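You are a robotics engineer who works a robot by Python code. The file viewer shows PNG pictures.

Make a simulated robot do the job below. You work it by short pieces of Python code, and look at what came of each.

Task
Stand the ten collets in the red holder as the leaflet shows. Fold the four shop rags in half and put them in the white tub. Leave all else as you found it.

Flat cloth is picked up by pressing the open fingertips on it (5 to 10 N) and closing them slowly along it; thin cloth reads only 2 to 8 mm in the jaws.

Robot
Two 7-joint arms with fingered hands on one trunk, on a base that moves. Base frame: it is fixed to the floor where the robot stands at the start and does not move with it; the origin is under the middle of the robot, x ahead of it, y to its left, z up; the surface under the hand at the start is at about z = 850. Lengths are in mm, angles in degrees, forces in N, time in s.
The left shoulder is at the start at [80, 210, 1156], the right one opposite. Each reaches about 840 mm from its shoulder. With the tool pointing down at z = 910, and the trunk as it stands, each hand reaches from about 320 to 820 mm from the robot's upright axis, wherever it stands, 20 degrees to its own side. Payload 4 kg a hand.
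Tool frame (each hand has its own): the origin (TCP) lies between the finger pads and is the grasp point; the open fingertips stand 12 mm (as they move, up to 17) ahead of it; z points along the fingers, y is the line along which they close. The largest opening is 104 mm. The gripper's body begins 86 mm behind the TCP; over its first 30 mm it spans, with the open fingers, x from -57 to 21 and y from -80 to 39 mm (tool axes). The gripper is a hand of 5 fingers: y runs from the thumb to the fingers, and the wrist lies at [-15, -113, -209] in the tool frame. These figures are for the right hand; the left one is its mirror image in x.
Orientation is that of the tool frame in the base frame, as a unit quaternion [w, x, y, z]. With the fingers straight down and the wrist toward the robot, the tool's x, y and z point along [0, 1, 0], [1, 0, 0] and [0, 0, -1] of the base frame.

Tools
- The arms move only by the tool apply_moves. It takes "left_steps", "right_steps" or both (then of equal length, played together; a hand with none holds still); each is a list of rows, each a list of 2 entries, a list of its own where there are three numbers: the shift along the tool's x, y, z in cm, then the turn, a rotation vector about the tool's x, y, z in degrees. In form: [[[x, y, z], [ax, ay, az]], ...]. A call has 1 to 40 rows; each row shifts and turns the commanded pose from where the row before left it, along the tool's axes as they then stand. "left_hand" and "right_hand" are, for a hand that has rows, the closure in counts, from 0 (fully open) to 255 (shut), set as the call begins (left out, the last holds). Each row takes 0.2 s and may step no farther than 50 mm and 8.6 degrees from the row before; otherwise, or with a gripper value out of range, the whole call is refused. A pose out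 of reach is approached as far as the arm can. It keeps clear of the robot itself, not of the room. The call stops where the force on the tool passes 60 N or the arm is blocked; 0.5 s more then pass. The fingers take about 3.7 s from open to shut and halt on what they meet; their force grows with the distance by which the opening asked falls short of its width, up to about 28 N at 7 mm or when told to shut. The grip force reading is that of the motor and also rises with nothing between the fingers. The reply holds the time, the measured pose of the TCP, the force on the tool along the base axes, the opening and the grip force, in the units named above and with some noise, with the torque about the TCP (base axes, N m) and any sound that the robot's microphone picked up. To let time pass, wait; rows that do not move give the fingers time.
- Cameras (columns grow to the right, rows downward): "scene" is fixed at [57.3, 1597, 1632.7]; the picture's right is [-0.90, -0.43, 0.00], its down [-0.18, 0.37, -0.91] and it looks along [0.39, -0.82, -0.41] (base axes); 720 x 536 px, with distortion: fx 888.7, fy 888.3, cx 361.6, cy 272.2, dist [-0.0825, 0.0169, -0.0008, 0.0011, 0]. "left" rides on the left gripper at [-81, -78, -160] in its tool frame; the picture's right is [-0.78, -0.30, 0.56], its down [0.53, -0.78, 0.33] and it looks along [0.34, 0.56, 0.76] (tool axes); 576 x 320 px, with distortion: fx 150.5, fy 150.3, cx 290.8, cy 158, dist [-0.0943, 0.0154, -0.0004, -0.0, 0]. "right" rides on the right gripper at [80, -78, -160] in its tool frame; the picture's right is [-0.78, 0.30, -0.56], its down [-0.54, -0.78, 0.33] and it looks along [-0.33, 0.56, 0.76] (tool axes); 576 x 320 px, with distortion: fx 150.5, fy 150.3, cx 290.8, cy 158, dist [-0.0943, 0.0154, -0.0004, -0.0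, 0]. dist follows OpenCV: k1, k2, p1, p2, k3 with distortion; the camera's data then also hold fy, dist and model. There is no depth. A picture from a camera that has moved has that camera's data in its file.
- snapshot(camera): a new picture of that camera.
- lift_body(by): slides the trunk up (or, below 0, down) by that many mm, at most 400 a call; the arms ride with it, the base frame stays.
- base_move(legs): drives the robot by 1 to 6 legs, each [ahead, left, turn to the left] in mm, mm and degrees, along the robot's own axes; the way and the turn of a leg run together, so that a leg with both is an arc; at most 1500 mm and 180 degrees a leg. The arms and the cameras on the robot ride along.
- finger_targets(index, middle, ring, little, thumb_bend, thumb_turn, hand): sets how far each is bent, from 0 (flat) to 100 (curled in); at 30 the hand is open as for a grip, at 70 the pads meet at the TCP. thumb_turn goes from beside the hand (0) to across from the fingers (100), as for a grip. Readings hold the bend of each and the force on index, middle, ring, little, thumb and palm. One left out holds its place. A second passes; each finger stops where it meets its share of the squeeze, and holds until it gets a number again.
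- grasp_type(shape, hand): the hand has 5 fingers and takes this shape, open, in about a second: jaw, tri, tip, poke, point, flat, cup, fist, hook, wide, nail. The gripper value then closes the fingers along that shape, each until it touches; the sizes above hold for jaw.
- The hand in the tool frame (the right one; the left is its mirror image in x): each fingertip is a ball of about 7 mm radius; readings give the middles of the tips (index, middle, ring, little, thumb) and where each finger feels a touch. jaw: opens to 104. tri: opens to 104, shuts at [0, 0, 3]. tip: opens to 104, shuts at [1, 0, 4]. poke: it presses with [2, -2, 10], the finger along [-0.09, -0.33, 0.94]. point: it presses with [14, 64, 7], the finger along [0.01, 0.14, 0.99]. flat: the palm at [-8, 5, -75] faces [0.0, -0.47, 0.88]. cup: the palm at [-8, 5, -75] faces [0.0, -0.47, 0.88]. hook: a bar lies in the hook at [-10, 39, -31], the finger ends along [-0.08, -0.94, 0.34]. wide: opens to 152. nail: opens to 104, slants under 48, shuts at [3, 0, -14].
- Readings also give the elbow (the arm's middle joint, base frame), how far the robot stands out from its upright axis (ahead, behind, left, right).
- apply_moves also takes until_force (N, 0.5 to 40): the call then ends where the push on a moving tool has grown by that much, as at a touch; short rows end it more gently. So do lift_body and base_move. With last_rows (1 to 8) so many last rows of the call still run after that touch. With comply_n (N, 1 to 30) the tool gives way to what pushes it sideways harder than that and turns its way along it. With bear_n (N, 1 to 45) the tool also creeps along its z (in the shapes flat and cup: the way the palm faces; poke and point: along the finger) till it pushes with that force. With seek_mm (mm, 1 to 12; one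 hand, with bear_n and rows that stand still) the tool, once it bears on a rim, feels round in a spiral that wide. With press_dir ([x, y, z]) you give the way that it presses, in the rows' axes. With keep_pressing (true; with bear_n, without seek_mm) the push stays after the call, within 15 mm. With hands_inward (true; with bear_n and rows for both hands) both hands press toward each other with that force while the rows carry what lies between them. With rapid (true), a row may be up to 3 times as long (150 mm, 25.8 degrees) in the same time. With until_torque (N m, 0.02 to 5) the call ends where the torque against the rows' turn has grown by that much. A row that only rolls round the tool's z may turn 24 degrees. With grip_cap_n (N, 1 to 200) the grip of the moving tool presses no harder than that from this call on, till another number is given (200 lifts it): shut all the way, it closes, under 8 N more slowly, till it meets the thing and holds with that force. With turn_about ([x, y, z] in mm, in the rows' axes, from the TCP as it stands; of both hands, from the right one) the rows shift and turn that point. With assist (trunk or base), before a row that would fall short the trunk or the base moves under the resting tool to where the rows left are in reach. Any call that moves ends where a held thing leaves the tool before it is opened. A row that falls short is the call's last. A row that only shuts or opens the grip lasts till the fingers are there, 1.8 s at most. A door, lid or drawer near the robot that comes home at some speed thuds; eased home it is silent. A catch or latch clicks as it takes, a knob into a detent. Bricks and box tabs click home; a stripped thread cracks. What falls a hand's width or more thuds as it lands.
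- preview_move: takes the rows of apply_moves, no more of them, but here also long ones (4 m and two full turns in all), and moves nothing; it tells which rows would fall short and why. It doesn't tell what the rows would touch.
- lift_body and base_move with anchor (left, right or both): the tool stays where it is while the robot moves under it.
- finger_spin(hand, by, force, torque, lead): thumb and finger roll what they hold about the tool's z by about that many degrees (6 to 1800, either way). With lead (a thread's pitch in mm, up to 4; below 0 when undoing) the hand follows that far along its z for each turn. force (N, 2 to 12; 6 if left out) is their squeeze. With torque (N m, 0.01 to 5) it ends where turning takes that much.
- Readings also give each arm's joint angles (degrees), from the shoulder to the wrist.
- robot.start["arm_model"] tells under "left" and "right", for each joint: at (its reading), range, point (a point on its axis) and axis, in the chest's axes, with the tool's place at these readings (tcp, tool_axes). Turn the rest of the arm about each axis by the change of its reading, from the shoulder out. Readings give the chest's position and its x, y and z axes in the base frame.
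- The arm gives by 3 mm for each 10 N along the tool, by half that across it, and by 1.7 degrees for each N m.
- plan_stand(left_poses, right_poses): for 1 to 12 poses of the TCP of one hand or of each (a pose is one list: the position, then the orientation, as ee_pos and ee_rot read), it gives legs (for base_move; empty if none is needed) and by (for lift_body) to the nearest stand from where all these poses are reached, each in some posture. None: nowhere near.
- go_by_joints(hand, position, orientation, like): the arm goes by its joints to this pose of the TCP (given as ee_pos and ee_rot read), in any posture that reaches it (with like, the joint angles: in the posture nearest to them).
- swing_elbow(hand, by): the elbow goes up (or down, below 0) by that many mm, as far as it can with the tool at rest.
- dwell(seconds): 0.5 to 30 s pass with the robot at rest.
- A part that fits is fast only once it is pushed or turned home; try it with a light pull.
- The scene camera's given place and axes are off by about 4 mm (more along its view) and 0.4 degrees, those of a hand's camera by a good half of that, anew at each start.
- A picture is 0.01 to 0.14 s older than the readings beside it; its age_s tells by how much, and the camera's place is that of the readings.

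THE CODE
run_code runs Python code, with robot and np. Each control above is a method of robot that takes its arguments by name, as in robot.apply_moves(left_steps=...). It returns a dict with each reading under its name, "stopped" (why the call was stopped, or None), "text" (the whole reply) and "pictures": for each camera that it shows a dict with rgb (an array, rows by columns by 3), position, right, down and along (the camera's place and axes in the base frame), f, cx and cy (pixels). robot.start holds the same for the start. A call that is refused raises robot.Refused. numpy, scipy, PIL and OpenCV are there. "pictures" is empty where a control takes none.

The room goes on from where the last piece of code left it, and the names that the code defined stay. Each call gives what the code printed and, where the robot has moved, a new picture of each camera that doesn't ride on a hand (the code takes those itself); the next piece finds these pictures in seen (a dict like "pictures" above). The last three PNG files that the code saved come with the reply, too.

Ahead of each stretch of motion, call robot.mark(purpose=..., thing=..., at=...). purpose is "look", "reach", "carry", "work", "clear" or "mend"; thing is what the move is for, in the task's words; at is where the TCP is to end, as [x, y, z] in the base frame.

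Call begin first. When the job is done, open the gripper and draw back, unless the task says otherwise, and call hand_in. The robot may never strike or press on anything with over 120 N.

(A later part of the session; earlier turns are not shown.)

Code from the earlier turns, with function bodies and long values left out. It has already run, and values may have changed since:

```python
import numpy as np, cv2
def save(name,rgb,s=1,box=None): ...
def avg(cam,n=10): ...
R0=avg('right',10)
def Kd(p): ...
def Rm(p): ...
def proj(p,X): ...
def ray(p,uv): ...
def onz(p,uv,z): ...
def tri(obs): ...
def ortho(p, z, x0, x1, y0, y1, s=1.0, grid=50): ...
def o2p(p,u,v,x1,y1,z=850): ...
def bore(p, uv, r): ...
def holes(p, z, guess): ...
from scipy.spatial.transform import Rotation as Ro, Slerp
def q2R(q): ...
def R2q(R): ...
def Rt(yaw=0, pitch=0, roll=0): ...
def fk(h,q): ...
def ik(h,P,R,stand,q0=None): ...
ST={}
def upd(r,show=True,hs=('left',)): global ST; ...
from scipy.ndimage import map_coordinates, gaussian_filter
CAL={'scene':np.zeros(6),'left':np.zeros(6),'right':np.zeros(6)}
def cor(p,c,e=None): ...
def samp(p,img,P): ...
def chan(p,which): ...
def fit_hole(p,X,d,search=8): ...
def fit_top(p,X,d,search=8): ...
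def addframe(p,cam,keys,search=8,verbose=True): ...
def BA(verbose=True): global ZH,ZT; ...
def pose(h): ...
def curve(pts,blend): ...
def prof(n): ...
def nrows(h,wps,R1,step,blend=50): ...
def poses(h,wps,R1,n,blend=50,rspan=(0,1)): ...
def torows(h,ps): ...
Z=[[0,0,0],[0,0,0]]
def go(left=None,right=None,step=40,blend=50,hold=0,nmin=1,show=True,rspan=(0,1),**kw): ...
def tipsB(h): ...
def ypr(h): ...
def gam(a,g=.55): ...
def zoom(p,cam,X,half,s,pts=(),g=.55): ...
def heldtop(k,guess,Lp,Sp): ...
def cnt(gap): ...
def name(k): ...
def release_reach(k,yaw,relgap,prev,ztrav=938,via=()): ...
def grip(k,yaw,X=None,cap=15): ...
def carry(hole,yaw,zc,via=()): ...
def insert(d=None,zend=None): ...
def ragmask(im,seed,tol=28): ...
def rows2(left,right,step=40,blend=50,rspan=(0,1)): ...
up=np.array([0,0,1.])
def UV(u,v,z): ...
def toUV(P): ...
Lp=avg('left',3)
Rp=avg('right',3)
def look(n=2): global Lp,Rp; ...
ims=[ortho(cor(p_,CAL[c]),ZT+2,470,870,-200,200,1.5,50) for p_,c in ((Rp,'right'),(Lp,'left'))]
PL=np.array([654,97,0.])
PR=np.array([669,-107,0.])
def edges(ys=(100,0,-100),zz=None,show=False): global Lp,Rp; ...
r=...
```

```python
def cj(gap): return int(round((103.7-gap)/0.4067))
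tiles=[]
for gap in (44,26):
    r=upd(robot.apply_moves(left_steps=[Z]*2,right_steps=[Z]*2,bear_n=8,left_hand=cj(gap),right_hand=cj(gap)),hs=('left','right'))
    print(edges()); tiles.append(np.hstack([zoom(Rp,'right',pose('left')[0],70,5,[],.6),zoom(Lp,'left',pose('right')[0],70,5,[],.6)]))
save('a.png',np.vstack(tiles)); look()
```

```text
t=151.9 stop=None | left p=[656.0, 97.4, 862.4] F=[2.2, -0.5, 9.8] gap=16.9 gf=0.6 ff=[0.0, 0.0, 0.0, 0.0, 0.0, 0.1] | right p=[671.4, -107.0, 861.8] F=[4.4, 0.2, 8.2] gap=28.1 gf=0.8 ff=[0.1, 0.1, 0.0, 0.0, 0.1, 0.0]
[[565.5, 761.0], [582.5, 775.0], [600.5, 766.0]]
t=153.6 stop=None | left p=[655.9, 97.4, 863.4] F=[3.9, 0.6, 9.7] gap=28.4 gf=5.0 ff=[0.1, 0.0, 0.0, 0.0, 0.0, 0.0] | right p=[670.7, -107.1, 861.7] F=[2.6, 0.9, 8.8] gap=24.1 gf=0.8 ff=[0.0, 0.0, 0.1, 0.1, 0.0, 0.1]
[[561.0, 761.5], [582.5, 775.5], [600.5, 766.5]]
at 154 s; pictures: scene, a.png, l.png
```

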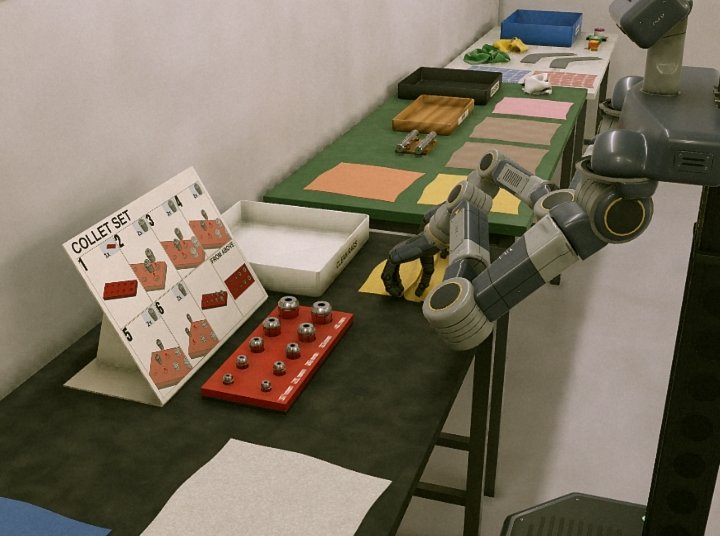

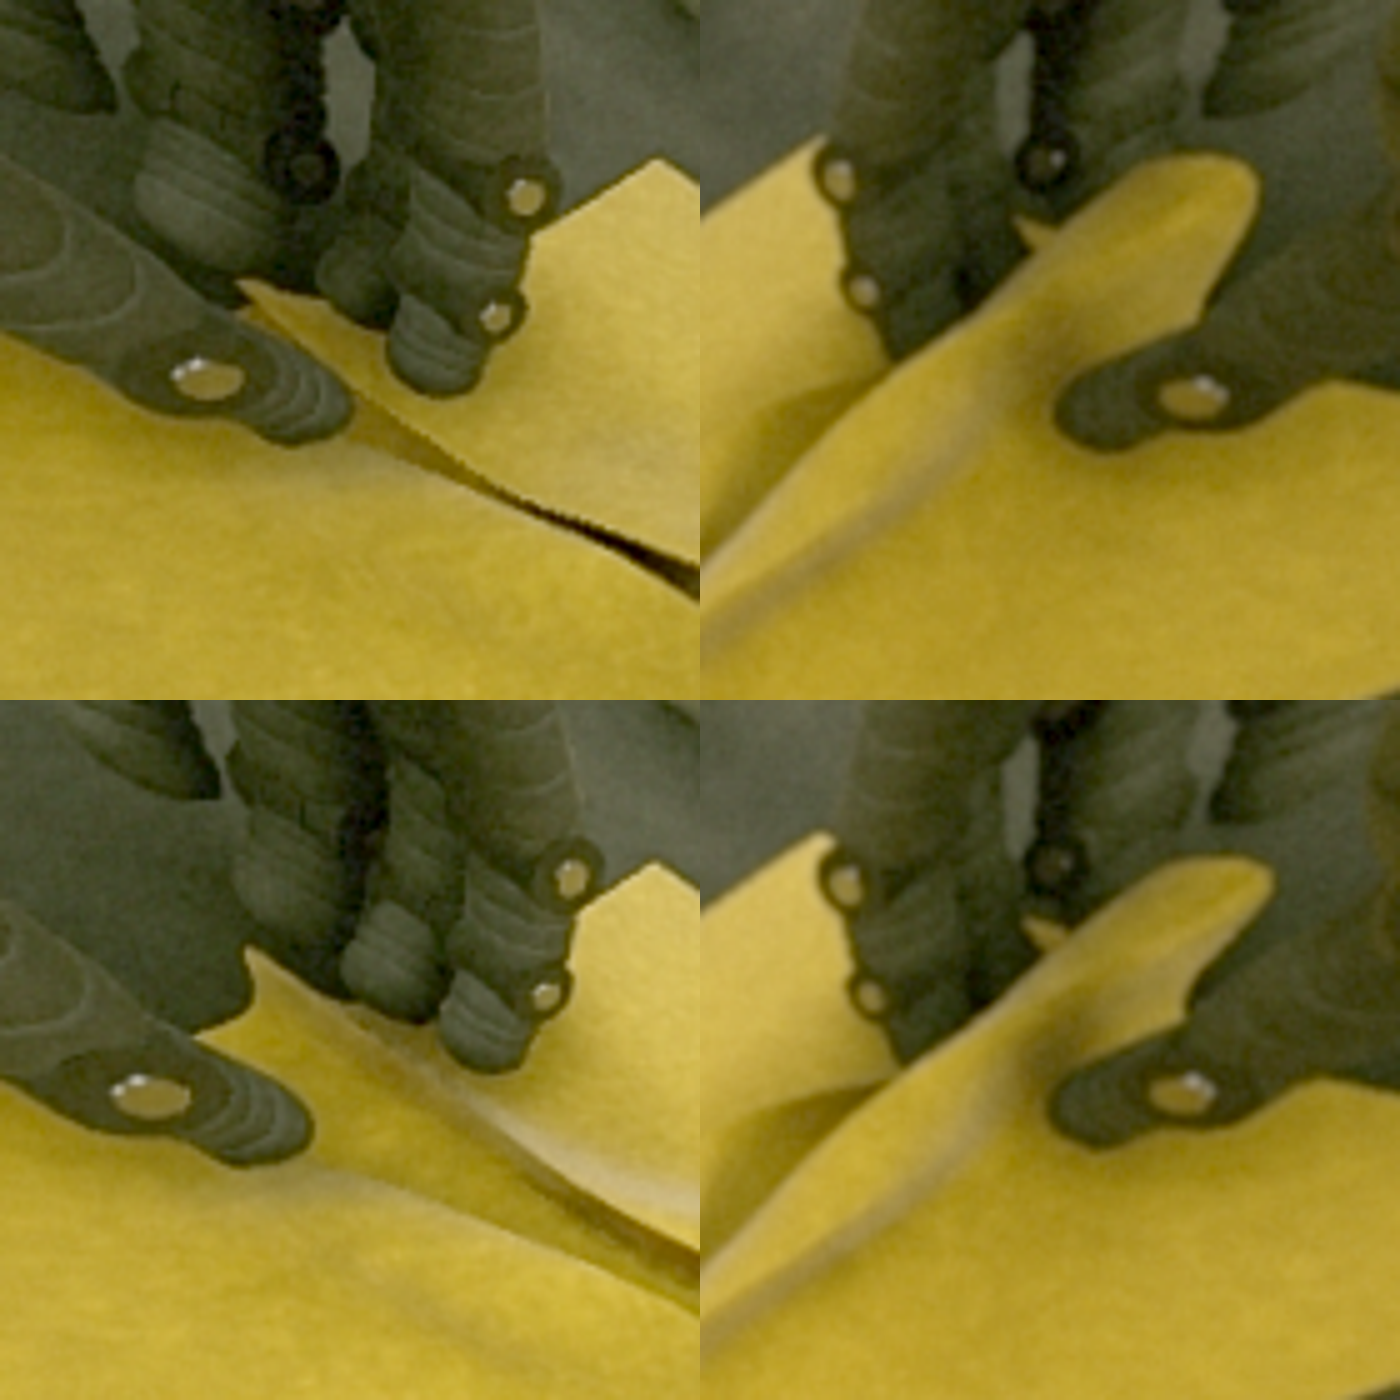

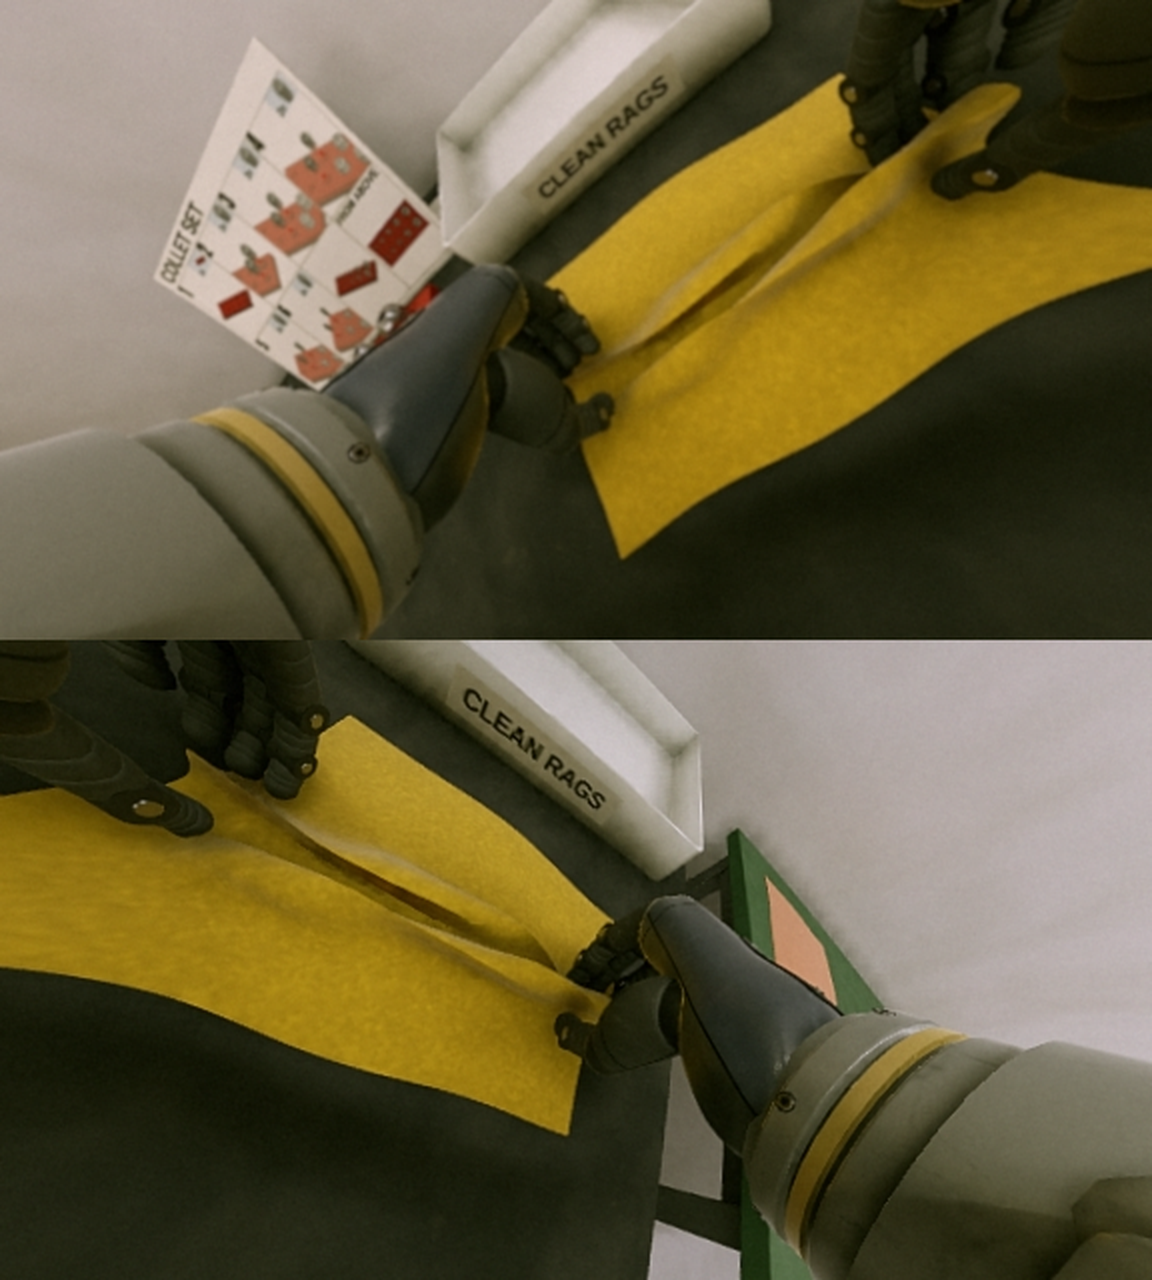

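```python
r=upd(robot.apply_moves(left_steps=[Z]*3,right_steps=[Z]*3,bear_n=7,left_hand=255,right_hand=255,grip_cap_n=200),hs=('left','right'))
print(edges())
for h in('left','right'): print(ypr(h),ST[h+'_fingertips'],r.get(h+'_touch'))
save('a.png',np.hstack([zoom(Rp,'right',pose('left')[0],70,5,[],.6),zoom(Lp,'left',pose('right')[0],70,5,[],.6)]))
```

```text
t=154.9 stop=None | left p=[654.3, 97.4, 861.7] F=[0.3, 3.2, 8.9] gap=9.0 gf=28.1 ff=[0.0, 0.0, 0.0, 0.0, 0.0, 0.1] | right p=[670.4, -106.4, 861.4] F=[1.6, 1.3, 8.0] gap=14.8 gf=28.1 ff=[0.1, 0.0, 0.1, 0.0, 0.1, 0.0]
[[558.0, 747.5], [586.0, 766.0], [612.5, 760.0]]
[ 3.8  1.1 -0. ] [[-6.6, 11.9, 3.0], [10.9, 7.8, 2.3], [27.4, 8.4, 1.3], [41.5, 10.2, -12.0], [-1.6, -0.1, -2.4]] None
[3.6 1.5 0. ] [[6.3, 16.1, 2.9], [-11.0, 15.1, 2.8], [-26.8, 12.3, -0.2], [-40.8, 14.0, -12.8], [1.6, 2.3, -2.8]] None
at 155 s; pictures: scene, a.png
```

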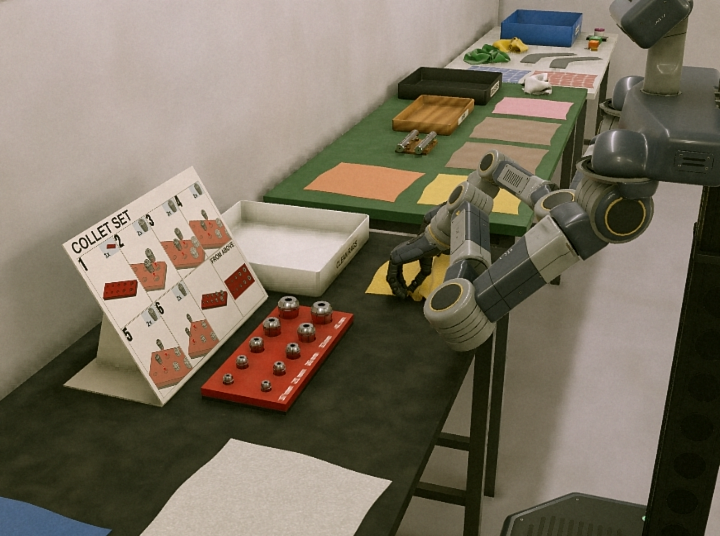

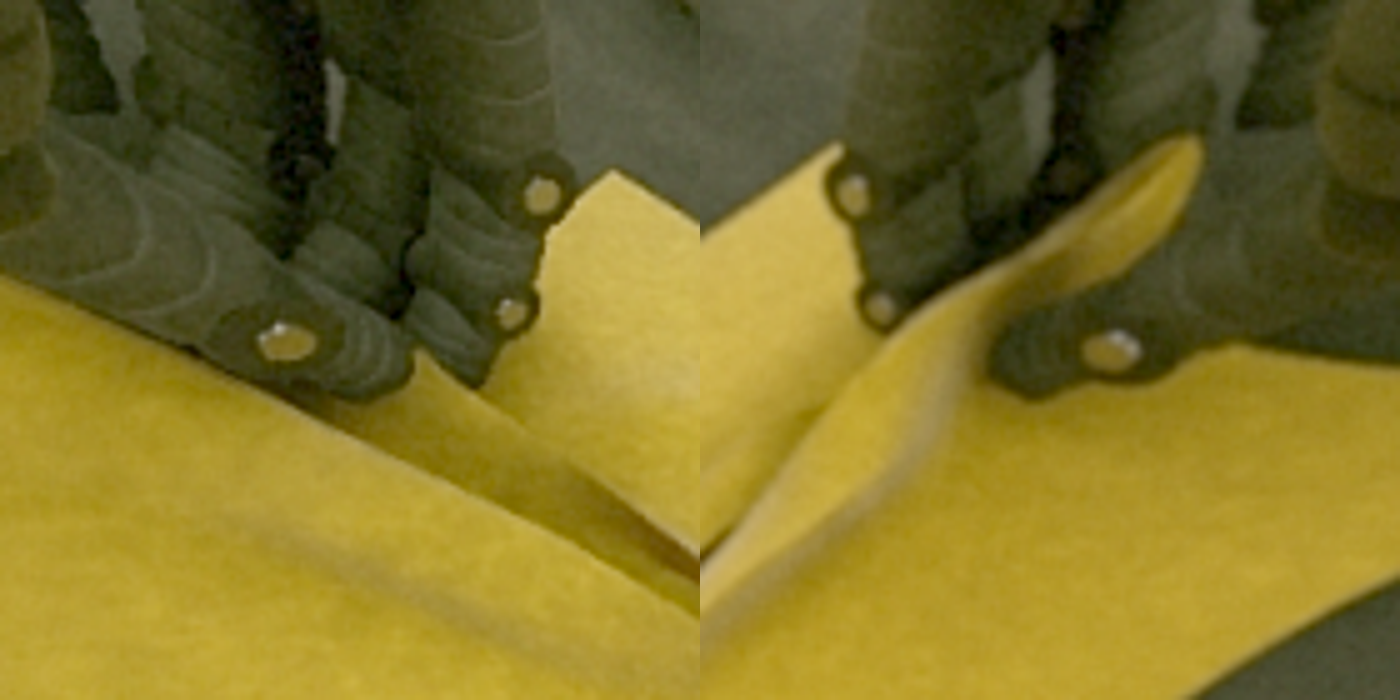

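```python
robot.mark(purpose='work',thing='yellow shop rag',at=[654,100,1030])
pl,_=pose('left'); pr,_=pose('right')
go(left=([[pl[0],pl[1],900],[pl[0]+25,pl[1]+3,1030]],Rt(5,3)),right=([[pr[0],pr[1],900],[pr[0]+12,pr[1]+2,1030]],Rt(5,3)),step=14,hold=2)
look(2); Sp=avg('scene',3)
save('a.png',zoom(Sp,'scene',[680,0,960],90,6,[]))
```

```text
t=158.2 stop=None | left p=[679.9, 99.6, 1027.8] F=[1.0, 1.7, 4.5] gap=1.8 gf=28.4 ff=[0.0, 0.0, 0.0, 0.0, 0.0, 0.1] | right p=[683.2, -104.1, 1026.2] F=[-0.1, -0.9, 1.0] gap=11.2 gf=27.8 ff=[0.0, 0.1, 0.1, 0.0, 0.1, 0.1]
at 159 s; pictures: scene, l.png, a.png
```

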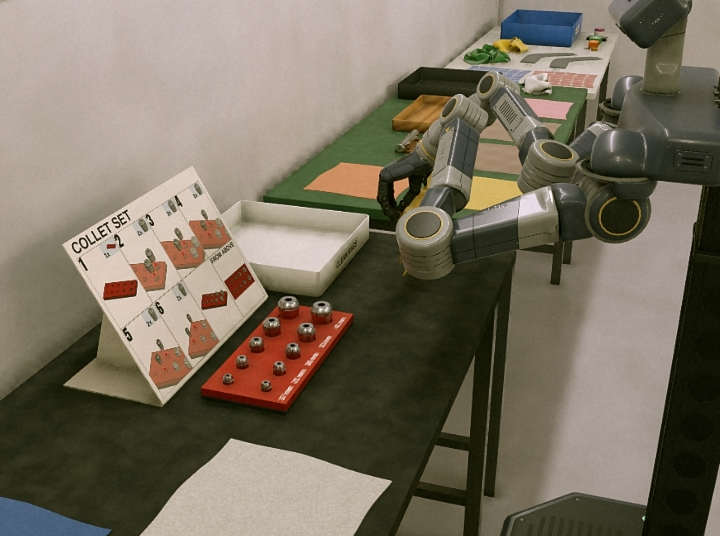

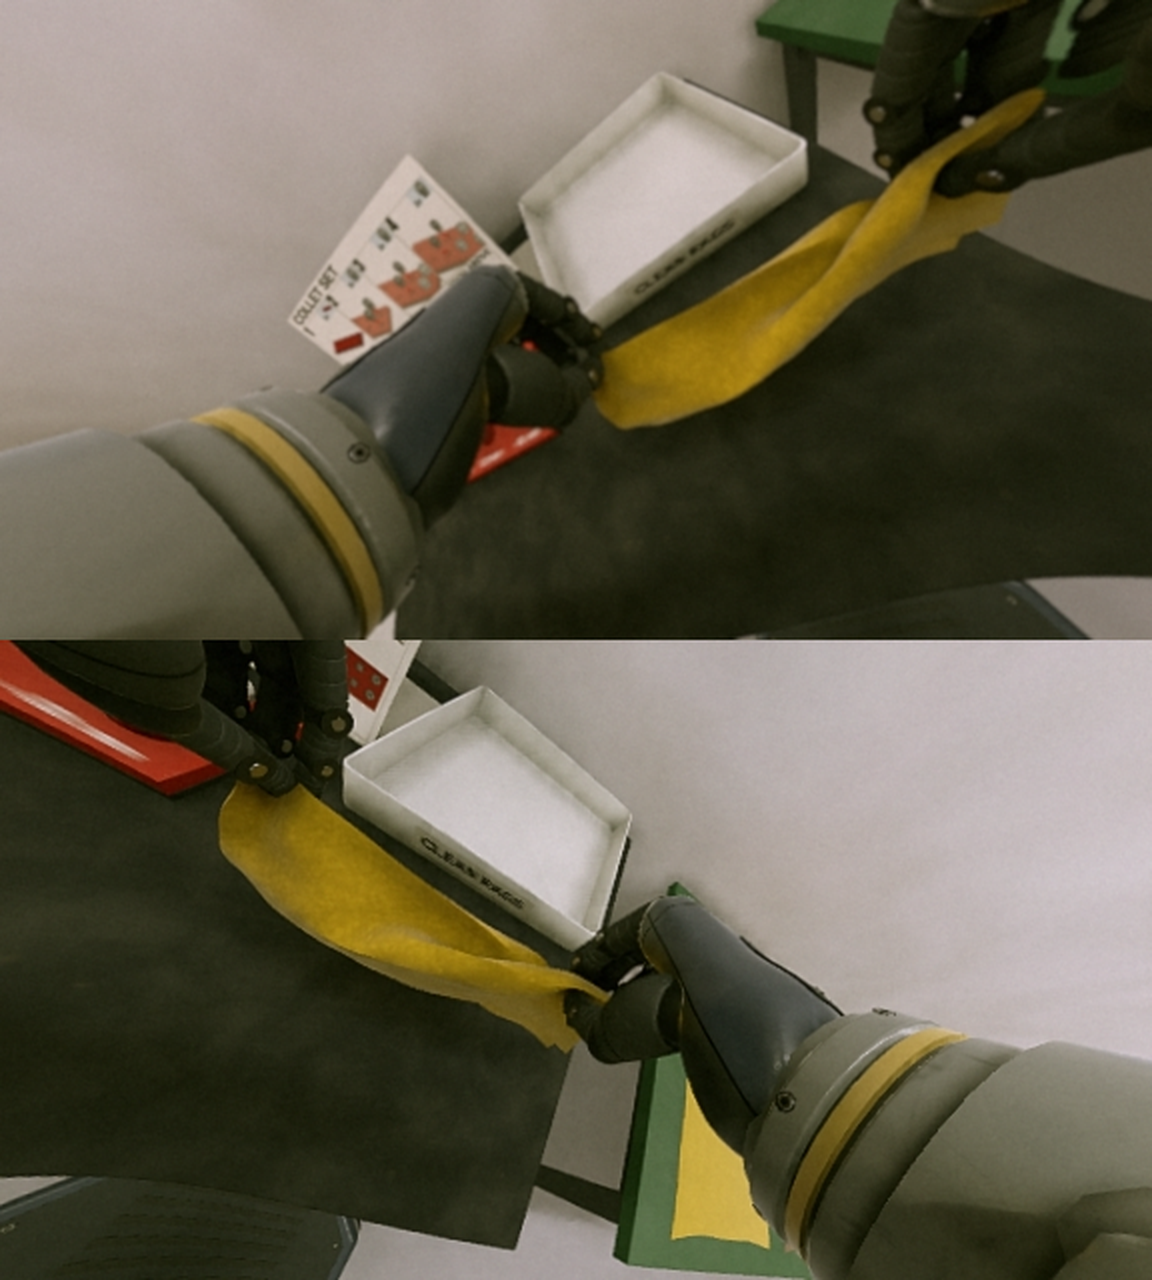

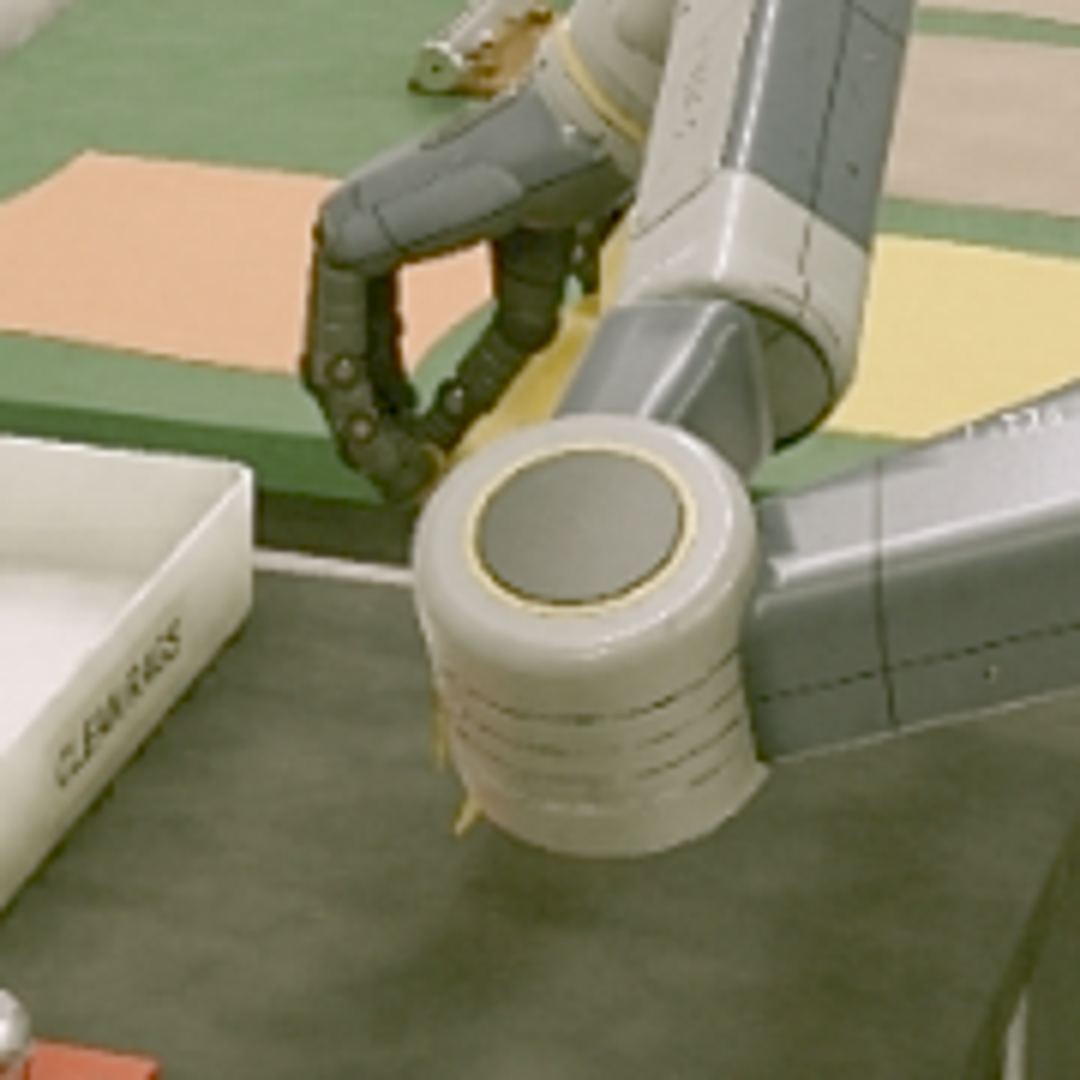

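```python
qS=cor(Sp,CAL['scene']); qL=cor(Lp,CAL['left']); qR=cor(Rp,CAL['right'])
c=proj(qS,[680,0,960])[0]; o=np.array([int(c[0]-90),int(c[1]-90)])
def ony(p,uv,y):
    d=ray(p,uv); t=(y-p['position'][1])/d[:,1]; return p['position']+d*t[:,None]
print(ony(qS,np.array([[440,770],[458,835]])/6+o-.5,125))
save('a.png',np.hstack([zoom(Lp,'left',[680,-130,930],50,8,[],.7),zoom(Rp,'right',[680,-130,930],50,8,[],.7)]))
print(ony(qL,np.array([[1005,220],[958,248]])/2-.5,-130),ony(qR,np.array([[573,410],[553,406]])/2-.5,-130))
print(ST['left_elbow'],ST['right_elbow'],ST['left_joint angles'],ST['right_joint angles'])
```

```text
[[665.61894944 125.         927.95988558]
 [658.77705284 125.         905.83198458]]
[[ 673.11651216 -130.          982.45577828]
 [ 681.87505723 -130.          946.00263084]] [[ 672.94583446 -130.          993.36776701]
 [ 681.65861318 -130.          957.29757929]]
[517.0, 368.0, 1094.0] [391.0, 106.0, 1154.0] [16.5, 79.5, -64.3, 104.4, 44.1, -106.2, 66.7] [-62.6, 90.6, 71.9, 117.9, -67.7, -81.8, -53.2]
at 159 s; pictures: a.png
```

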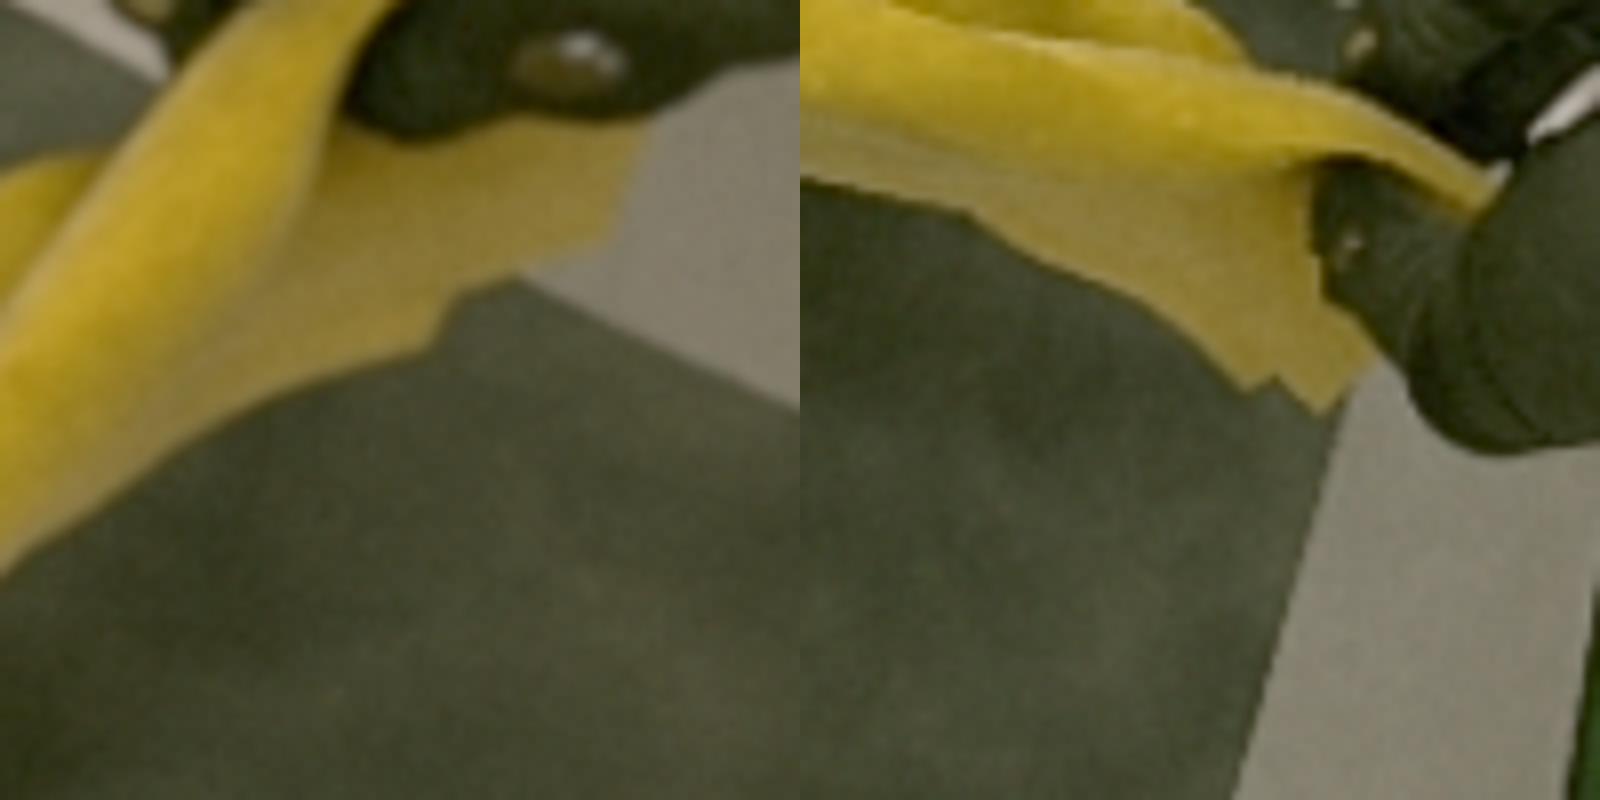

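```python
robot.mark(purpose='carry',thing='yellow shop rag',at=UV(1000,22,880).tolist())
upd(robot.base_move(legs=[[98,-5,0]]),hs=('left','right')); print(ST['robot x, y, heading'],toUV(ST['chest position']))
pl,_=pose('left'); pr,_=pose('right')
a=rows2(([UV(830,20,1062),UV(1080,22,1062),UV(1118,22,1005)],Rt(7,25)),([UV(830,-183,1048),UV(1080,-181,1048),UV(1118,-181,985)],Rt(7,25)),step=22,blend=40)
pv=robot.preview_move(**a); print(pv['text'])
```

```text
t=160.7 stop=None | left p=[778.7, 104.9, 1027.3] F=[0.7, -0.1, 2.3] gap=1.8 gf=28.3 ff=[0.1, 0.0, 0.0, 0.0, 0.0, 0.1] | right p=[781.4, -99.8, 1026.2] F=[-0.1, 1.6, 0.3] gap=11.2 gf=27.9 ff=[0.0, 0.0, 0.0, 0.1, 0.1, 0.0]
[296.5, 25.0, 6.3] [ 300.54761689  -10.60660073 1157.3       ]
every row is in reach
left fingertips at the last pose, as now bent (base frame): [[1121.0, 148.0, 1006.0], [1109.0, 169.0, 1004.0], [1107.0, 185.0, 1005.0], [1101.0, 200.0, 1018.0], [1109.0, 154.0, 1008.0]]
right fingertips at the last pose, as now bent (base frame): [[1147.0, -34.0, 989.0], [1148.0, -52.0, 989.0], [1144.0, -69.0, 990.0], [1143.0, -84.0, 1001.0], [1132.0, -41.0, 988.0]]
at 161 s; pictures: scene
```

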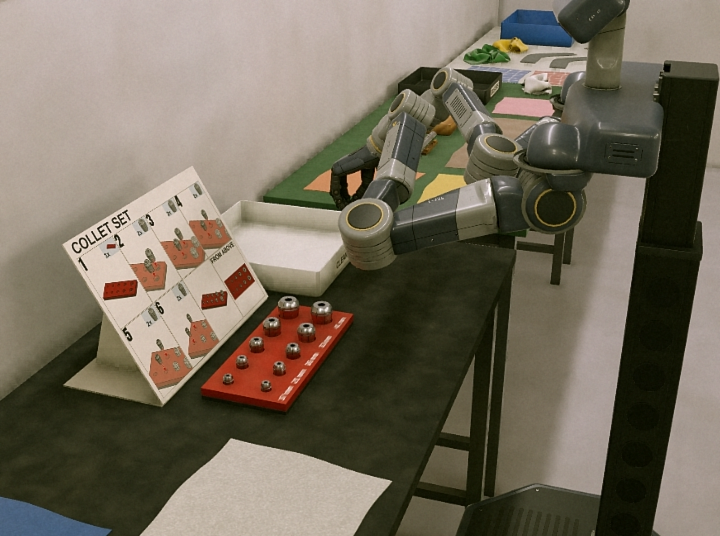

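```python
upd(robot.apply_moves(**a),hs=('left','right'))
look(2); Sp=avg('scene',3)
save('a.png',zoom(Sp,'scene',UV(1050,-80,920),90,6,[],.9))
```

```text
t=167.2 stop=None | left p=[1107.2, 157.5, 1004.3] F=[-0.5, 1.1, 2.3] gap=0.7 gf=27.6 ff=[0.0, 0.1, 0.1, 0.1, 0.0, 0.1] | right p=[1131.6, -43.8, 985.3] F=[-0.8, 0.9, 0.9] gap=11.2 gf=28.0 ff=[0.0, 0.1, 0.1, 0.0, 0.0, 0.0]
at 168 s; pictures: scene, l.png, a.png
```

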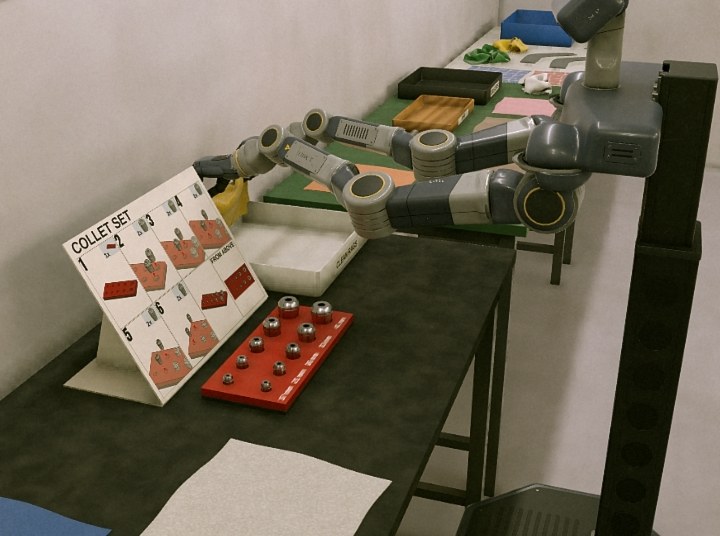

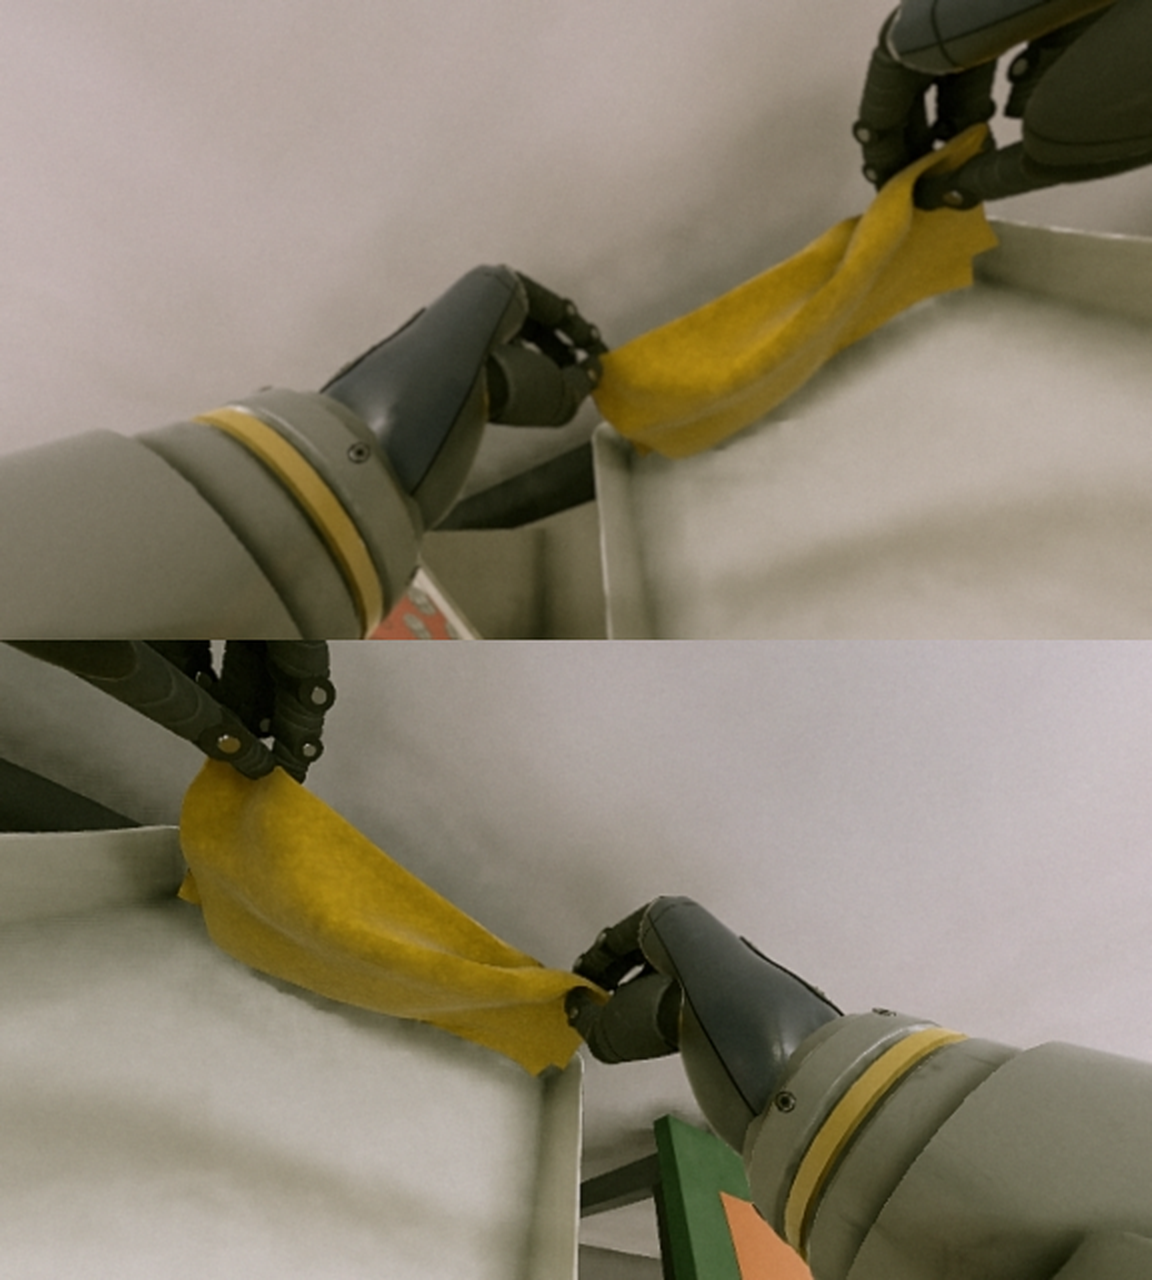

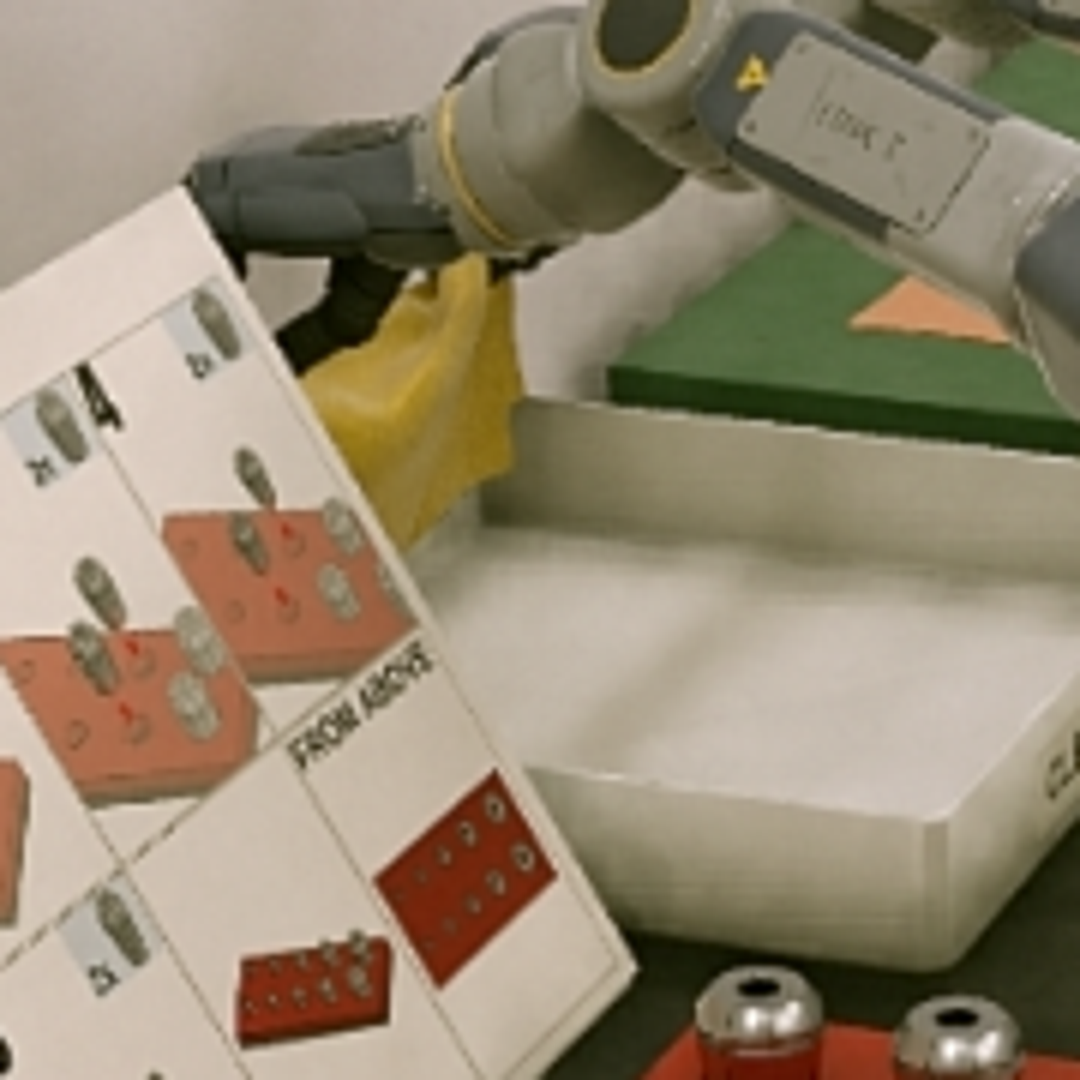

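```python
qS=cor(Sp,CAL['scene']); qL=cor(Lp,CAL['left']); qR=cor(Rp,CAL['right'])
c=proj(qS,UV(1050,-80,920))[0]; o=np.array([int(c[0]-90),int(c[1]-90)])
for a_,b_,s_ in (((998,245),(568,428),(525,395)),((972,288),(538,436),(510,468))):
    X,res=tri([(qL,np.array(a_)/2-.5),(qR,np.array(b_)/2-.5),(qS,np.array(s_)/6+o-.5)]); print(toUV(X).round(0),res)
X,res=tri([(qL,np.array([635,452])/2-.5),(qR,np.array([178,256])/2-.5)]); print(toUV(X).round(0),res)
go(left=([UV(1112,22,978),UV(1090,22,950),UV(1035,22,898),UV(992,22,881)],Rt(7,28)),right=([UV(1114,-181,958),UV(1092,-181,930),UV(1050,-181,893),UV(1015,-181,881)],Rt(7,28)),step=12,blend=25)
look(2); Sp=avg('scene',3)
save('a.png',zoom(Sp,'scene',UV(1050,-80,920),90,6,[],.9))
```

```text
[1123. -220.  923.] [array([ 0.3, -1.3]), array([-0.9,  0.7]), array([-0.2, -0.1])]
[1125. -209.  895.] [array([-0.3, -1.9]), array([-1.1,  0.5]), array([0.3, 0.1])]
[1130.   60.  886.] [array([0.4, 1.5]), array([ 2.6, -1.2])]
t=172.1 stop=None | left p=[981.8, 143.1, 881.0] F=[1.3, 0.0, 2.9] gap=0.7 gf=28.1 ff=[0.0, 0.1, 0.0, 0.0, 0.0, 0.0] | right p=[1029.3, -56.3, 881.5] F=[0.6, 1.3, 1.0] gap=11.2 gf=27.8 ff=[0.0, 0.0, 0.0, 0.0, 0.1, 0.1]
at 172 s; pictures: scene, l.png, a.png
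```

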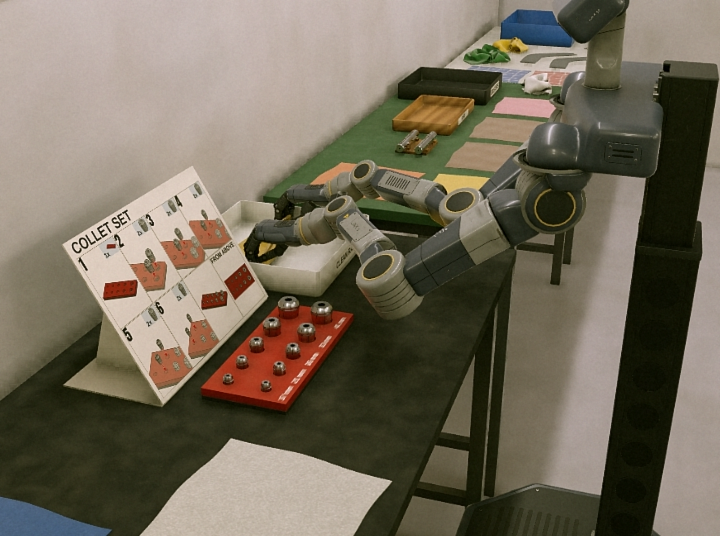

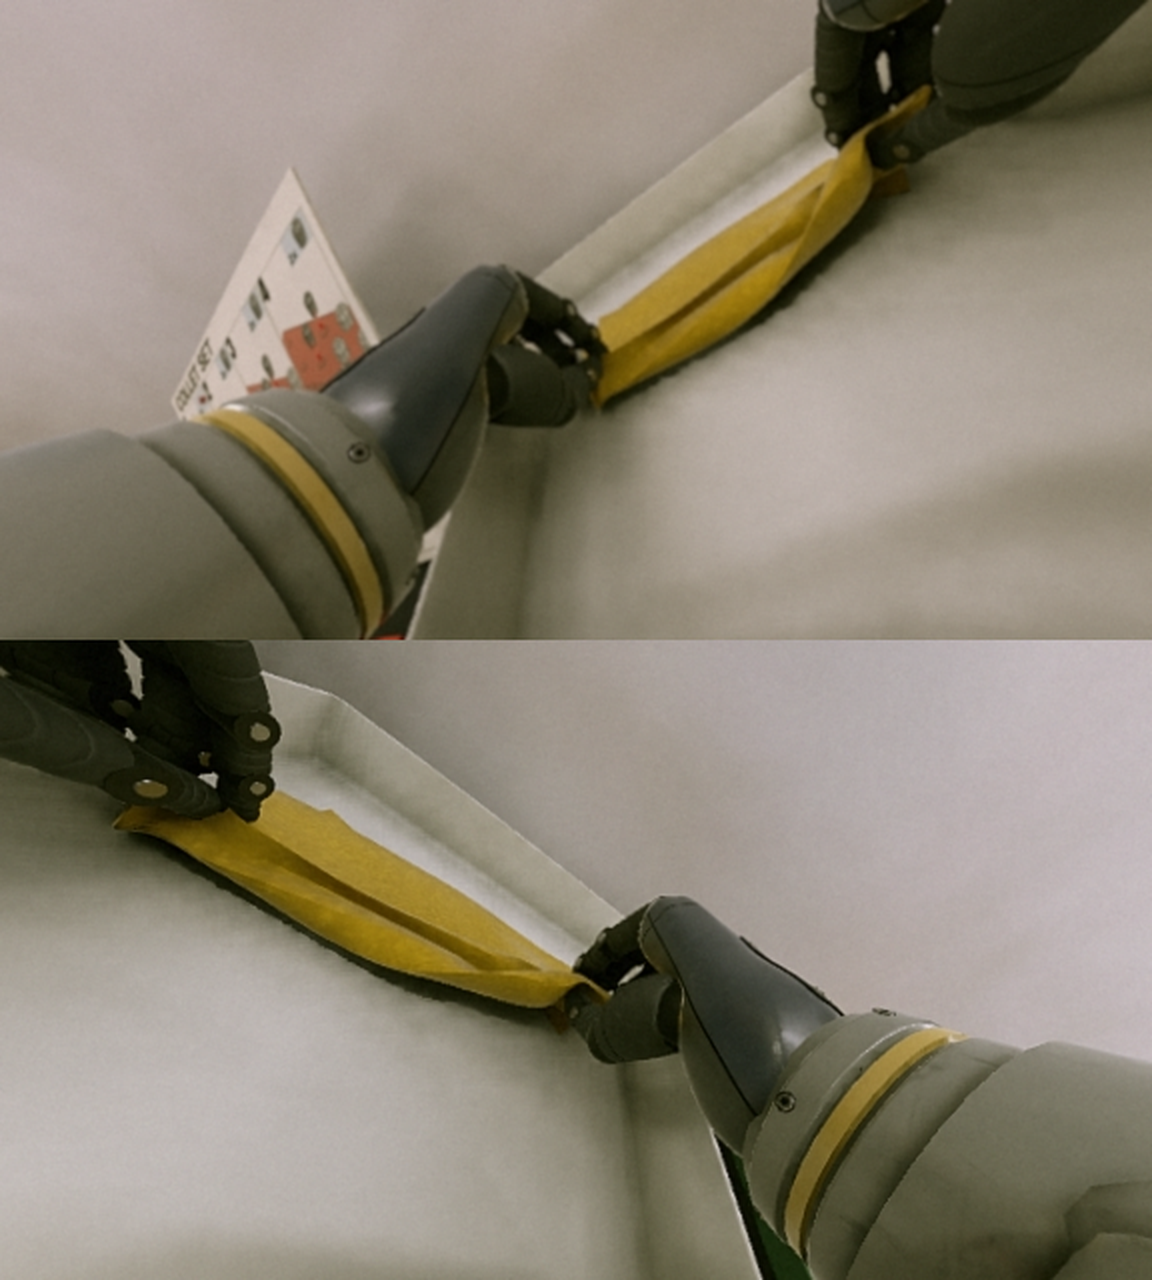

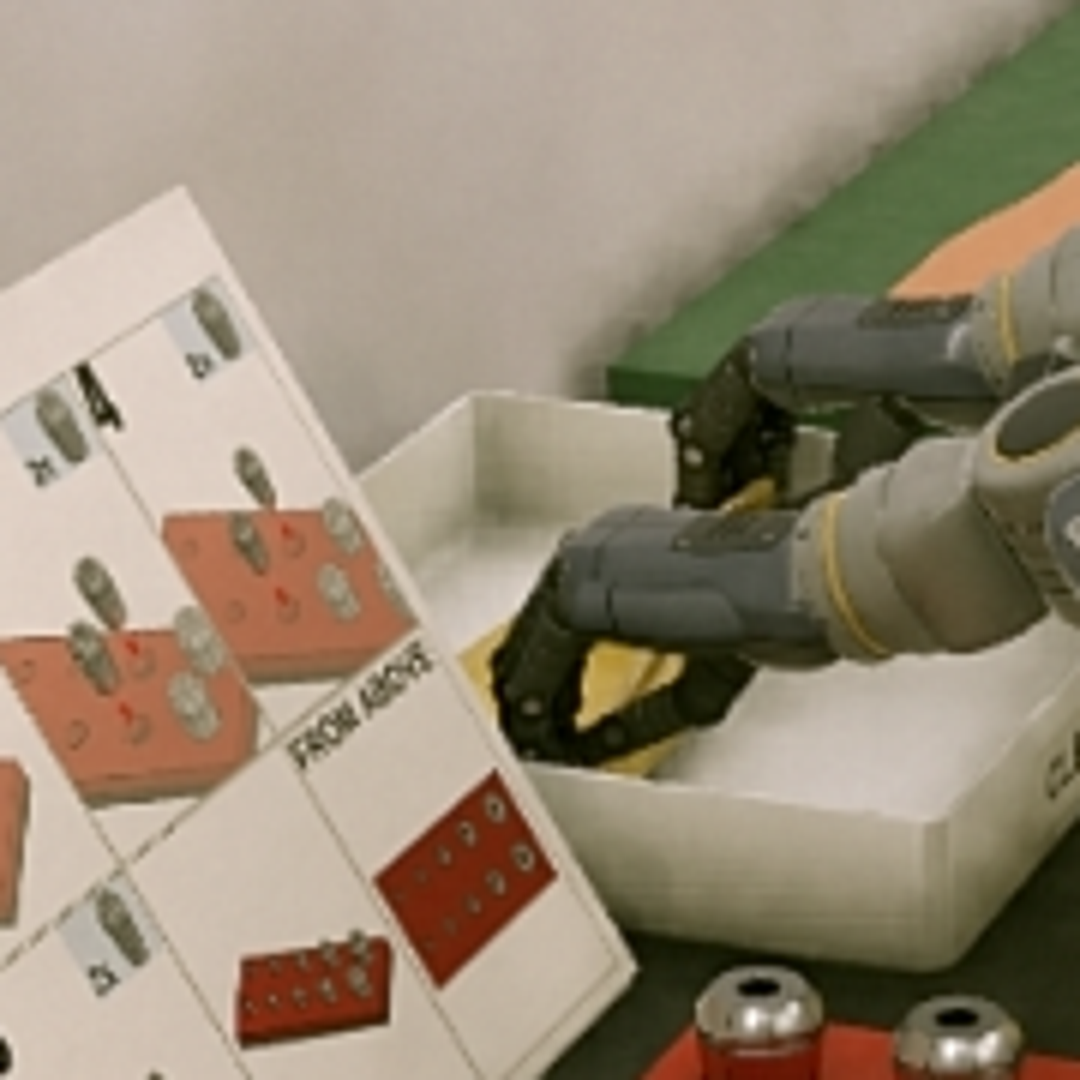

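```python
robot.mark(purpose='clear',thing='yellow shop rag',at=UV(900,22,1000).tolist())
upd(robot.apply_moves(left_steps=[Z],right_steps=[Z],left_hand=cj(32),right_hand=cj(36)),hs=('left','right'))
go(left=([UV(950,22,912),UV(925,24,960),UV(905,26,1010)],Rt(7,5)),right=([UV(965,-181,908),UV(930,-183,960),UV(905,-185,1010)],Rt(7,5)),step=20,blend=25,rspan=(0.25,1))
def orthoUV(p,cam,z,u0,u1,v0,v1,s=2,grid=50):
    q=dict(cor(p,CAL[cam])); C=Ro.from_euler('z',-7,degrees=True).as_matrix()
    for k in('position','right','down','along'): q[k]=C@np.array(q[k])
    return ortho(q,z,u0,u1,v0,v1,s,grid)
def tubview(z=859,n=3):
    global Sp
    look(n); Sp=avg('scene',3)
    save('a.png',np.hstack([orthoUV(Lp,'left',z,830,1190,-260,110,2),orthoUV(Rp,'right',z,830,1190,-260,110,2)]))
    save('b.png',zoom(Sp,'scene',UV(1020,-80,880),80,7,[],.9))
tubview()
```

```text
t=173.5 stop=None | left p=[982.1, 143.3, 881.2] F=[1.6, 0.2, 2.9] gap=33.1 gf=0.0 ff=[0.0, 0.0, 0.0, 0.1, 0.1, 0.1] | right p=[1029.4, -56.5, 881.6] F=[0.7, 0.5, 1.3] gap=36.0 gf=0.1 ff=[0.1, 0.1, 0.1, 0.0, 0.0, 0.0]
t=176.4 stop=None | left p=[895.0, 136.1, 1010.2] F=[0.4, 1.5, 1.6] gap=33.1 gf=0.0 ff=[0.1, 0.1, 0.0, 0.0, 0.1, 0.1] | right p=[920.7, -72.7, 1008.5] F=[0.2, 0.8, 0.1] gap=36.0 gf=0.0 ff=[0.0, 0.0, 0.1, 0.0, 0.1, 0.1]
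at 176 s; pictures: scene, l.png, a.png, b.png
```

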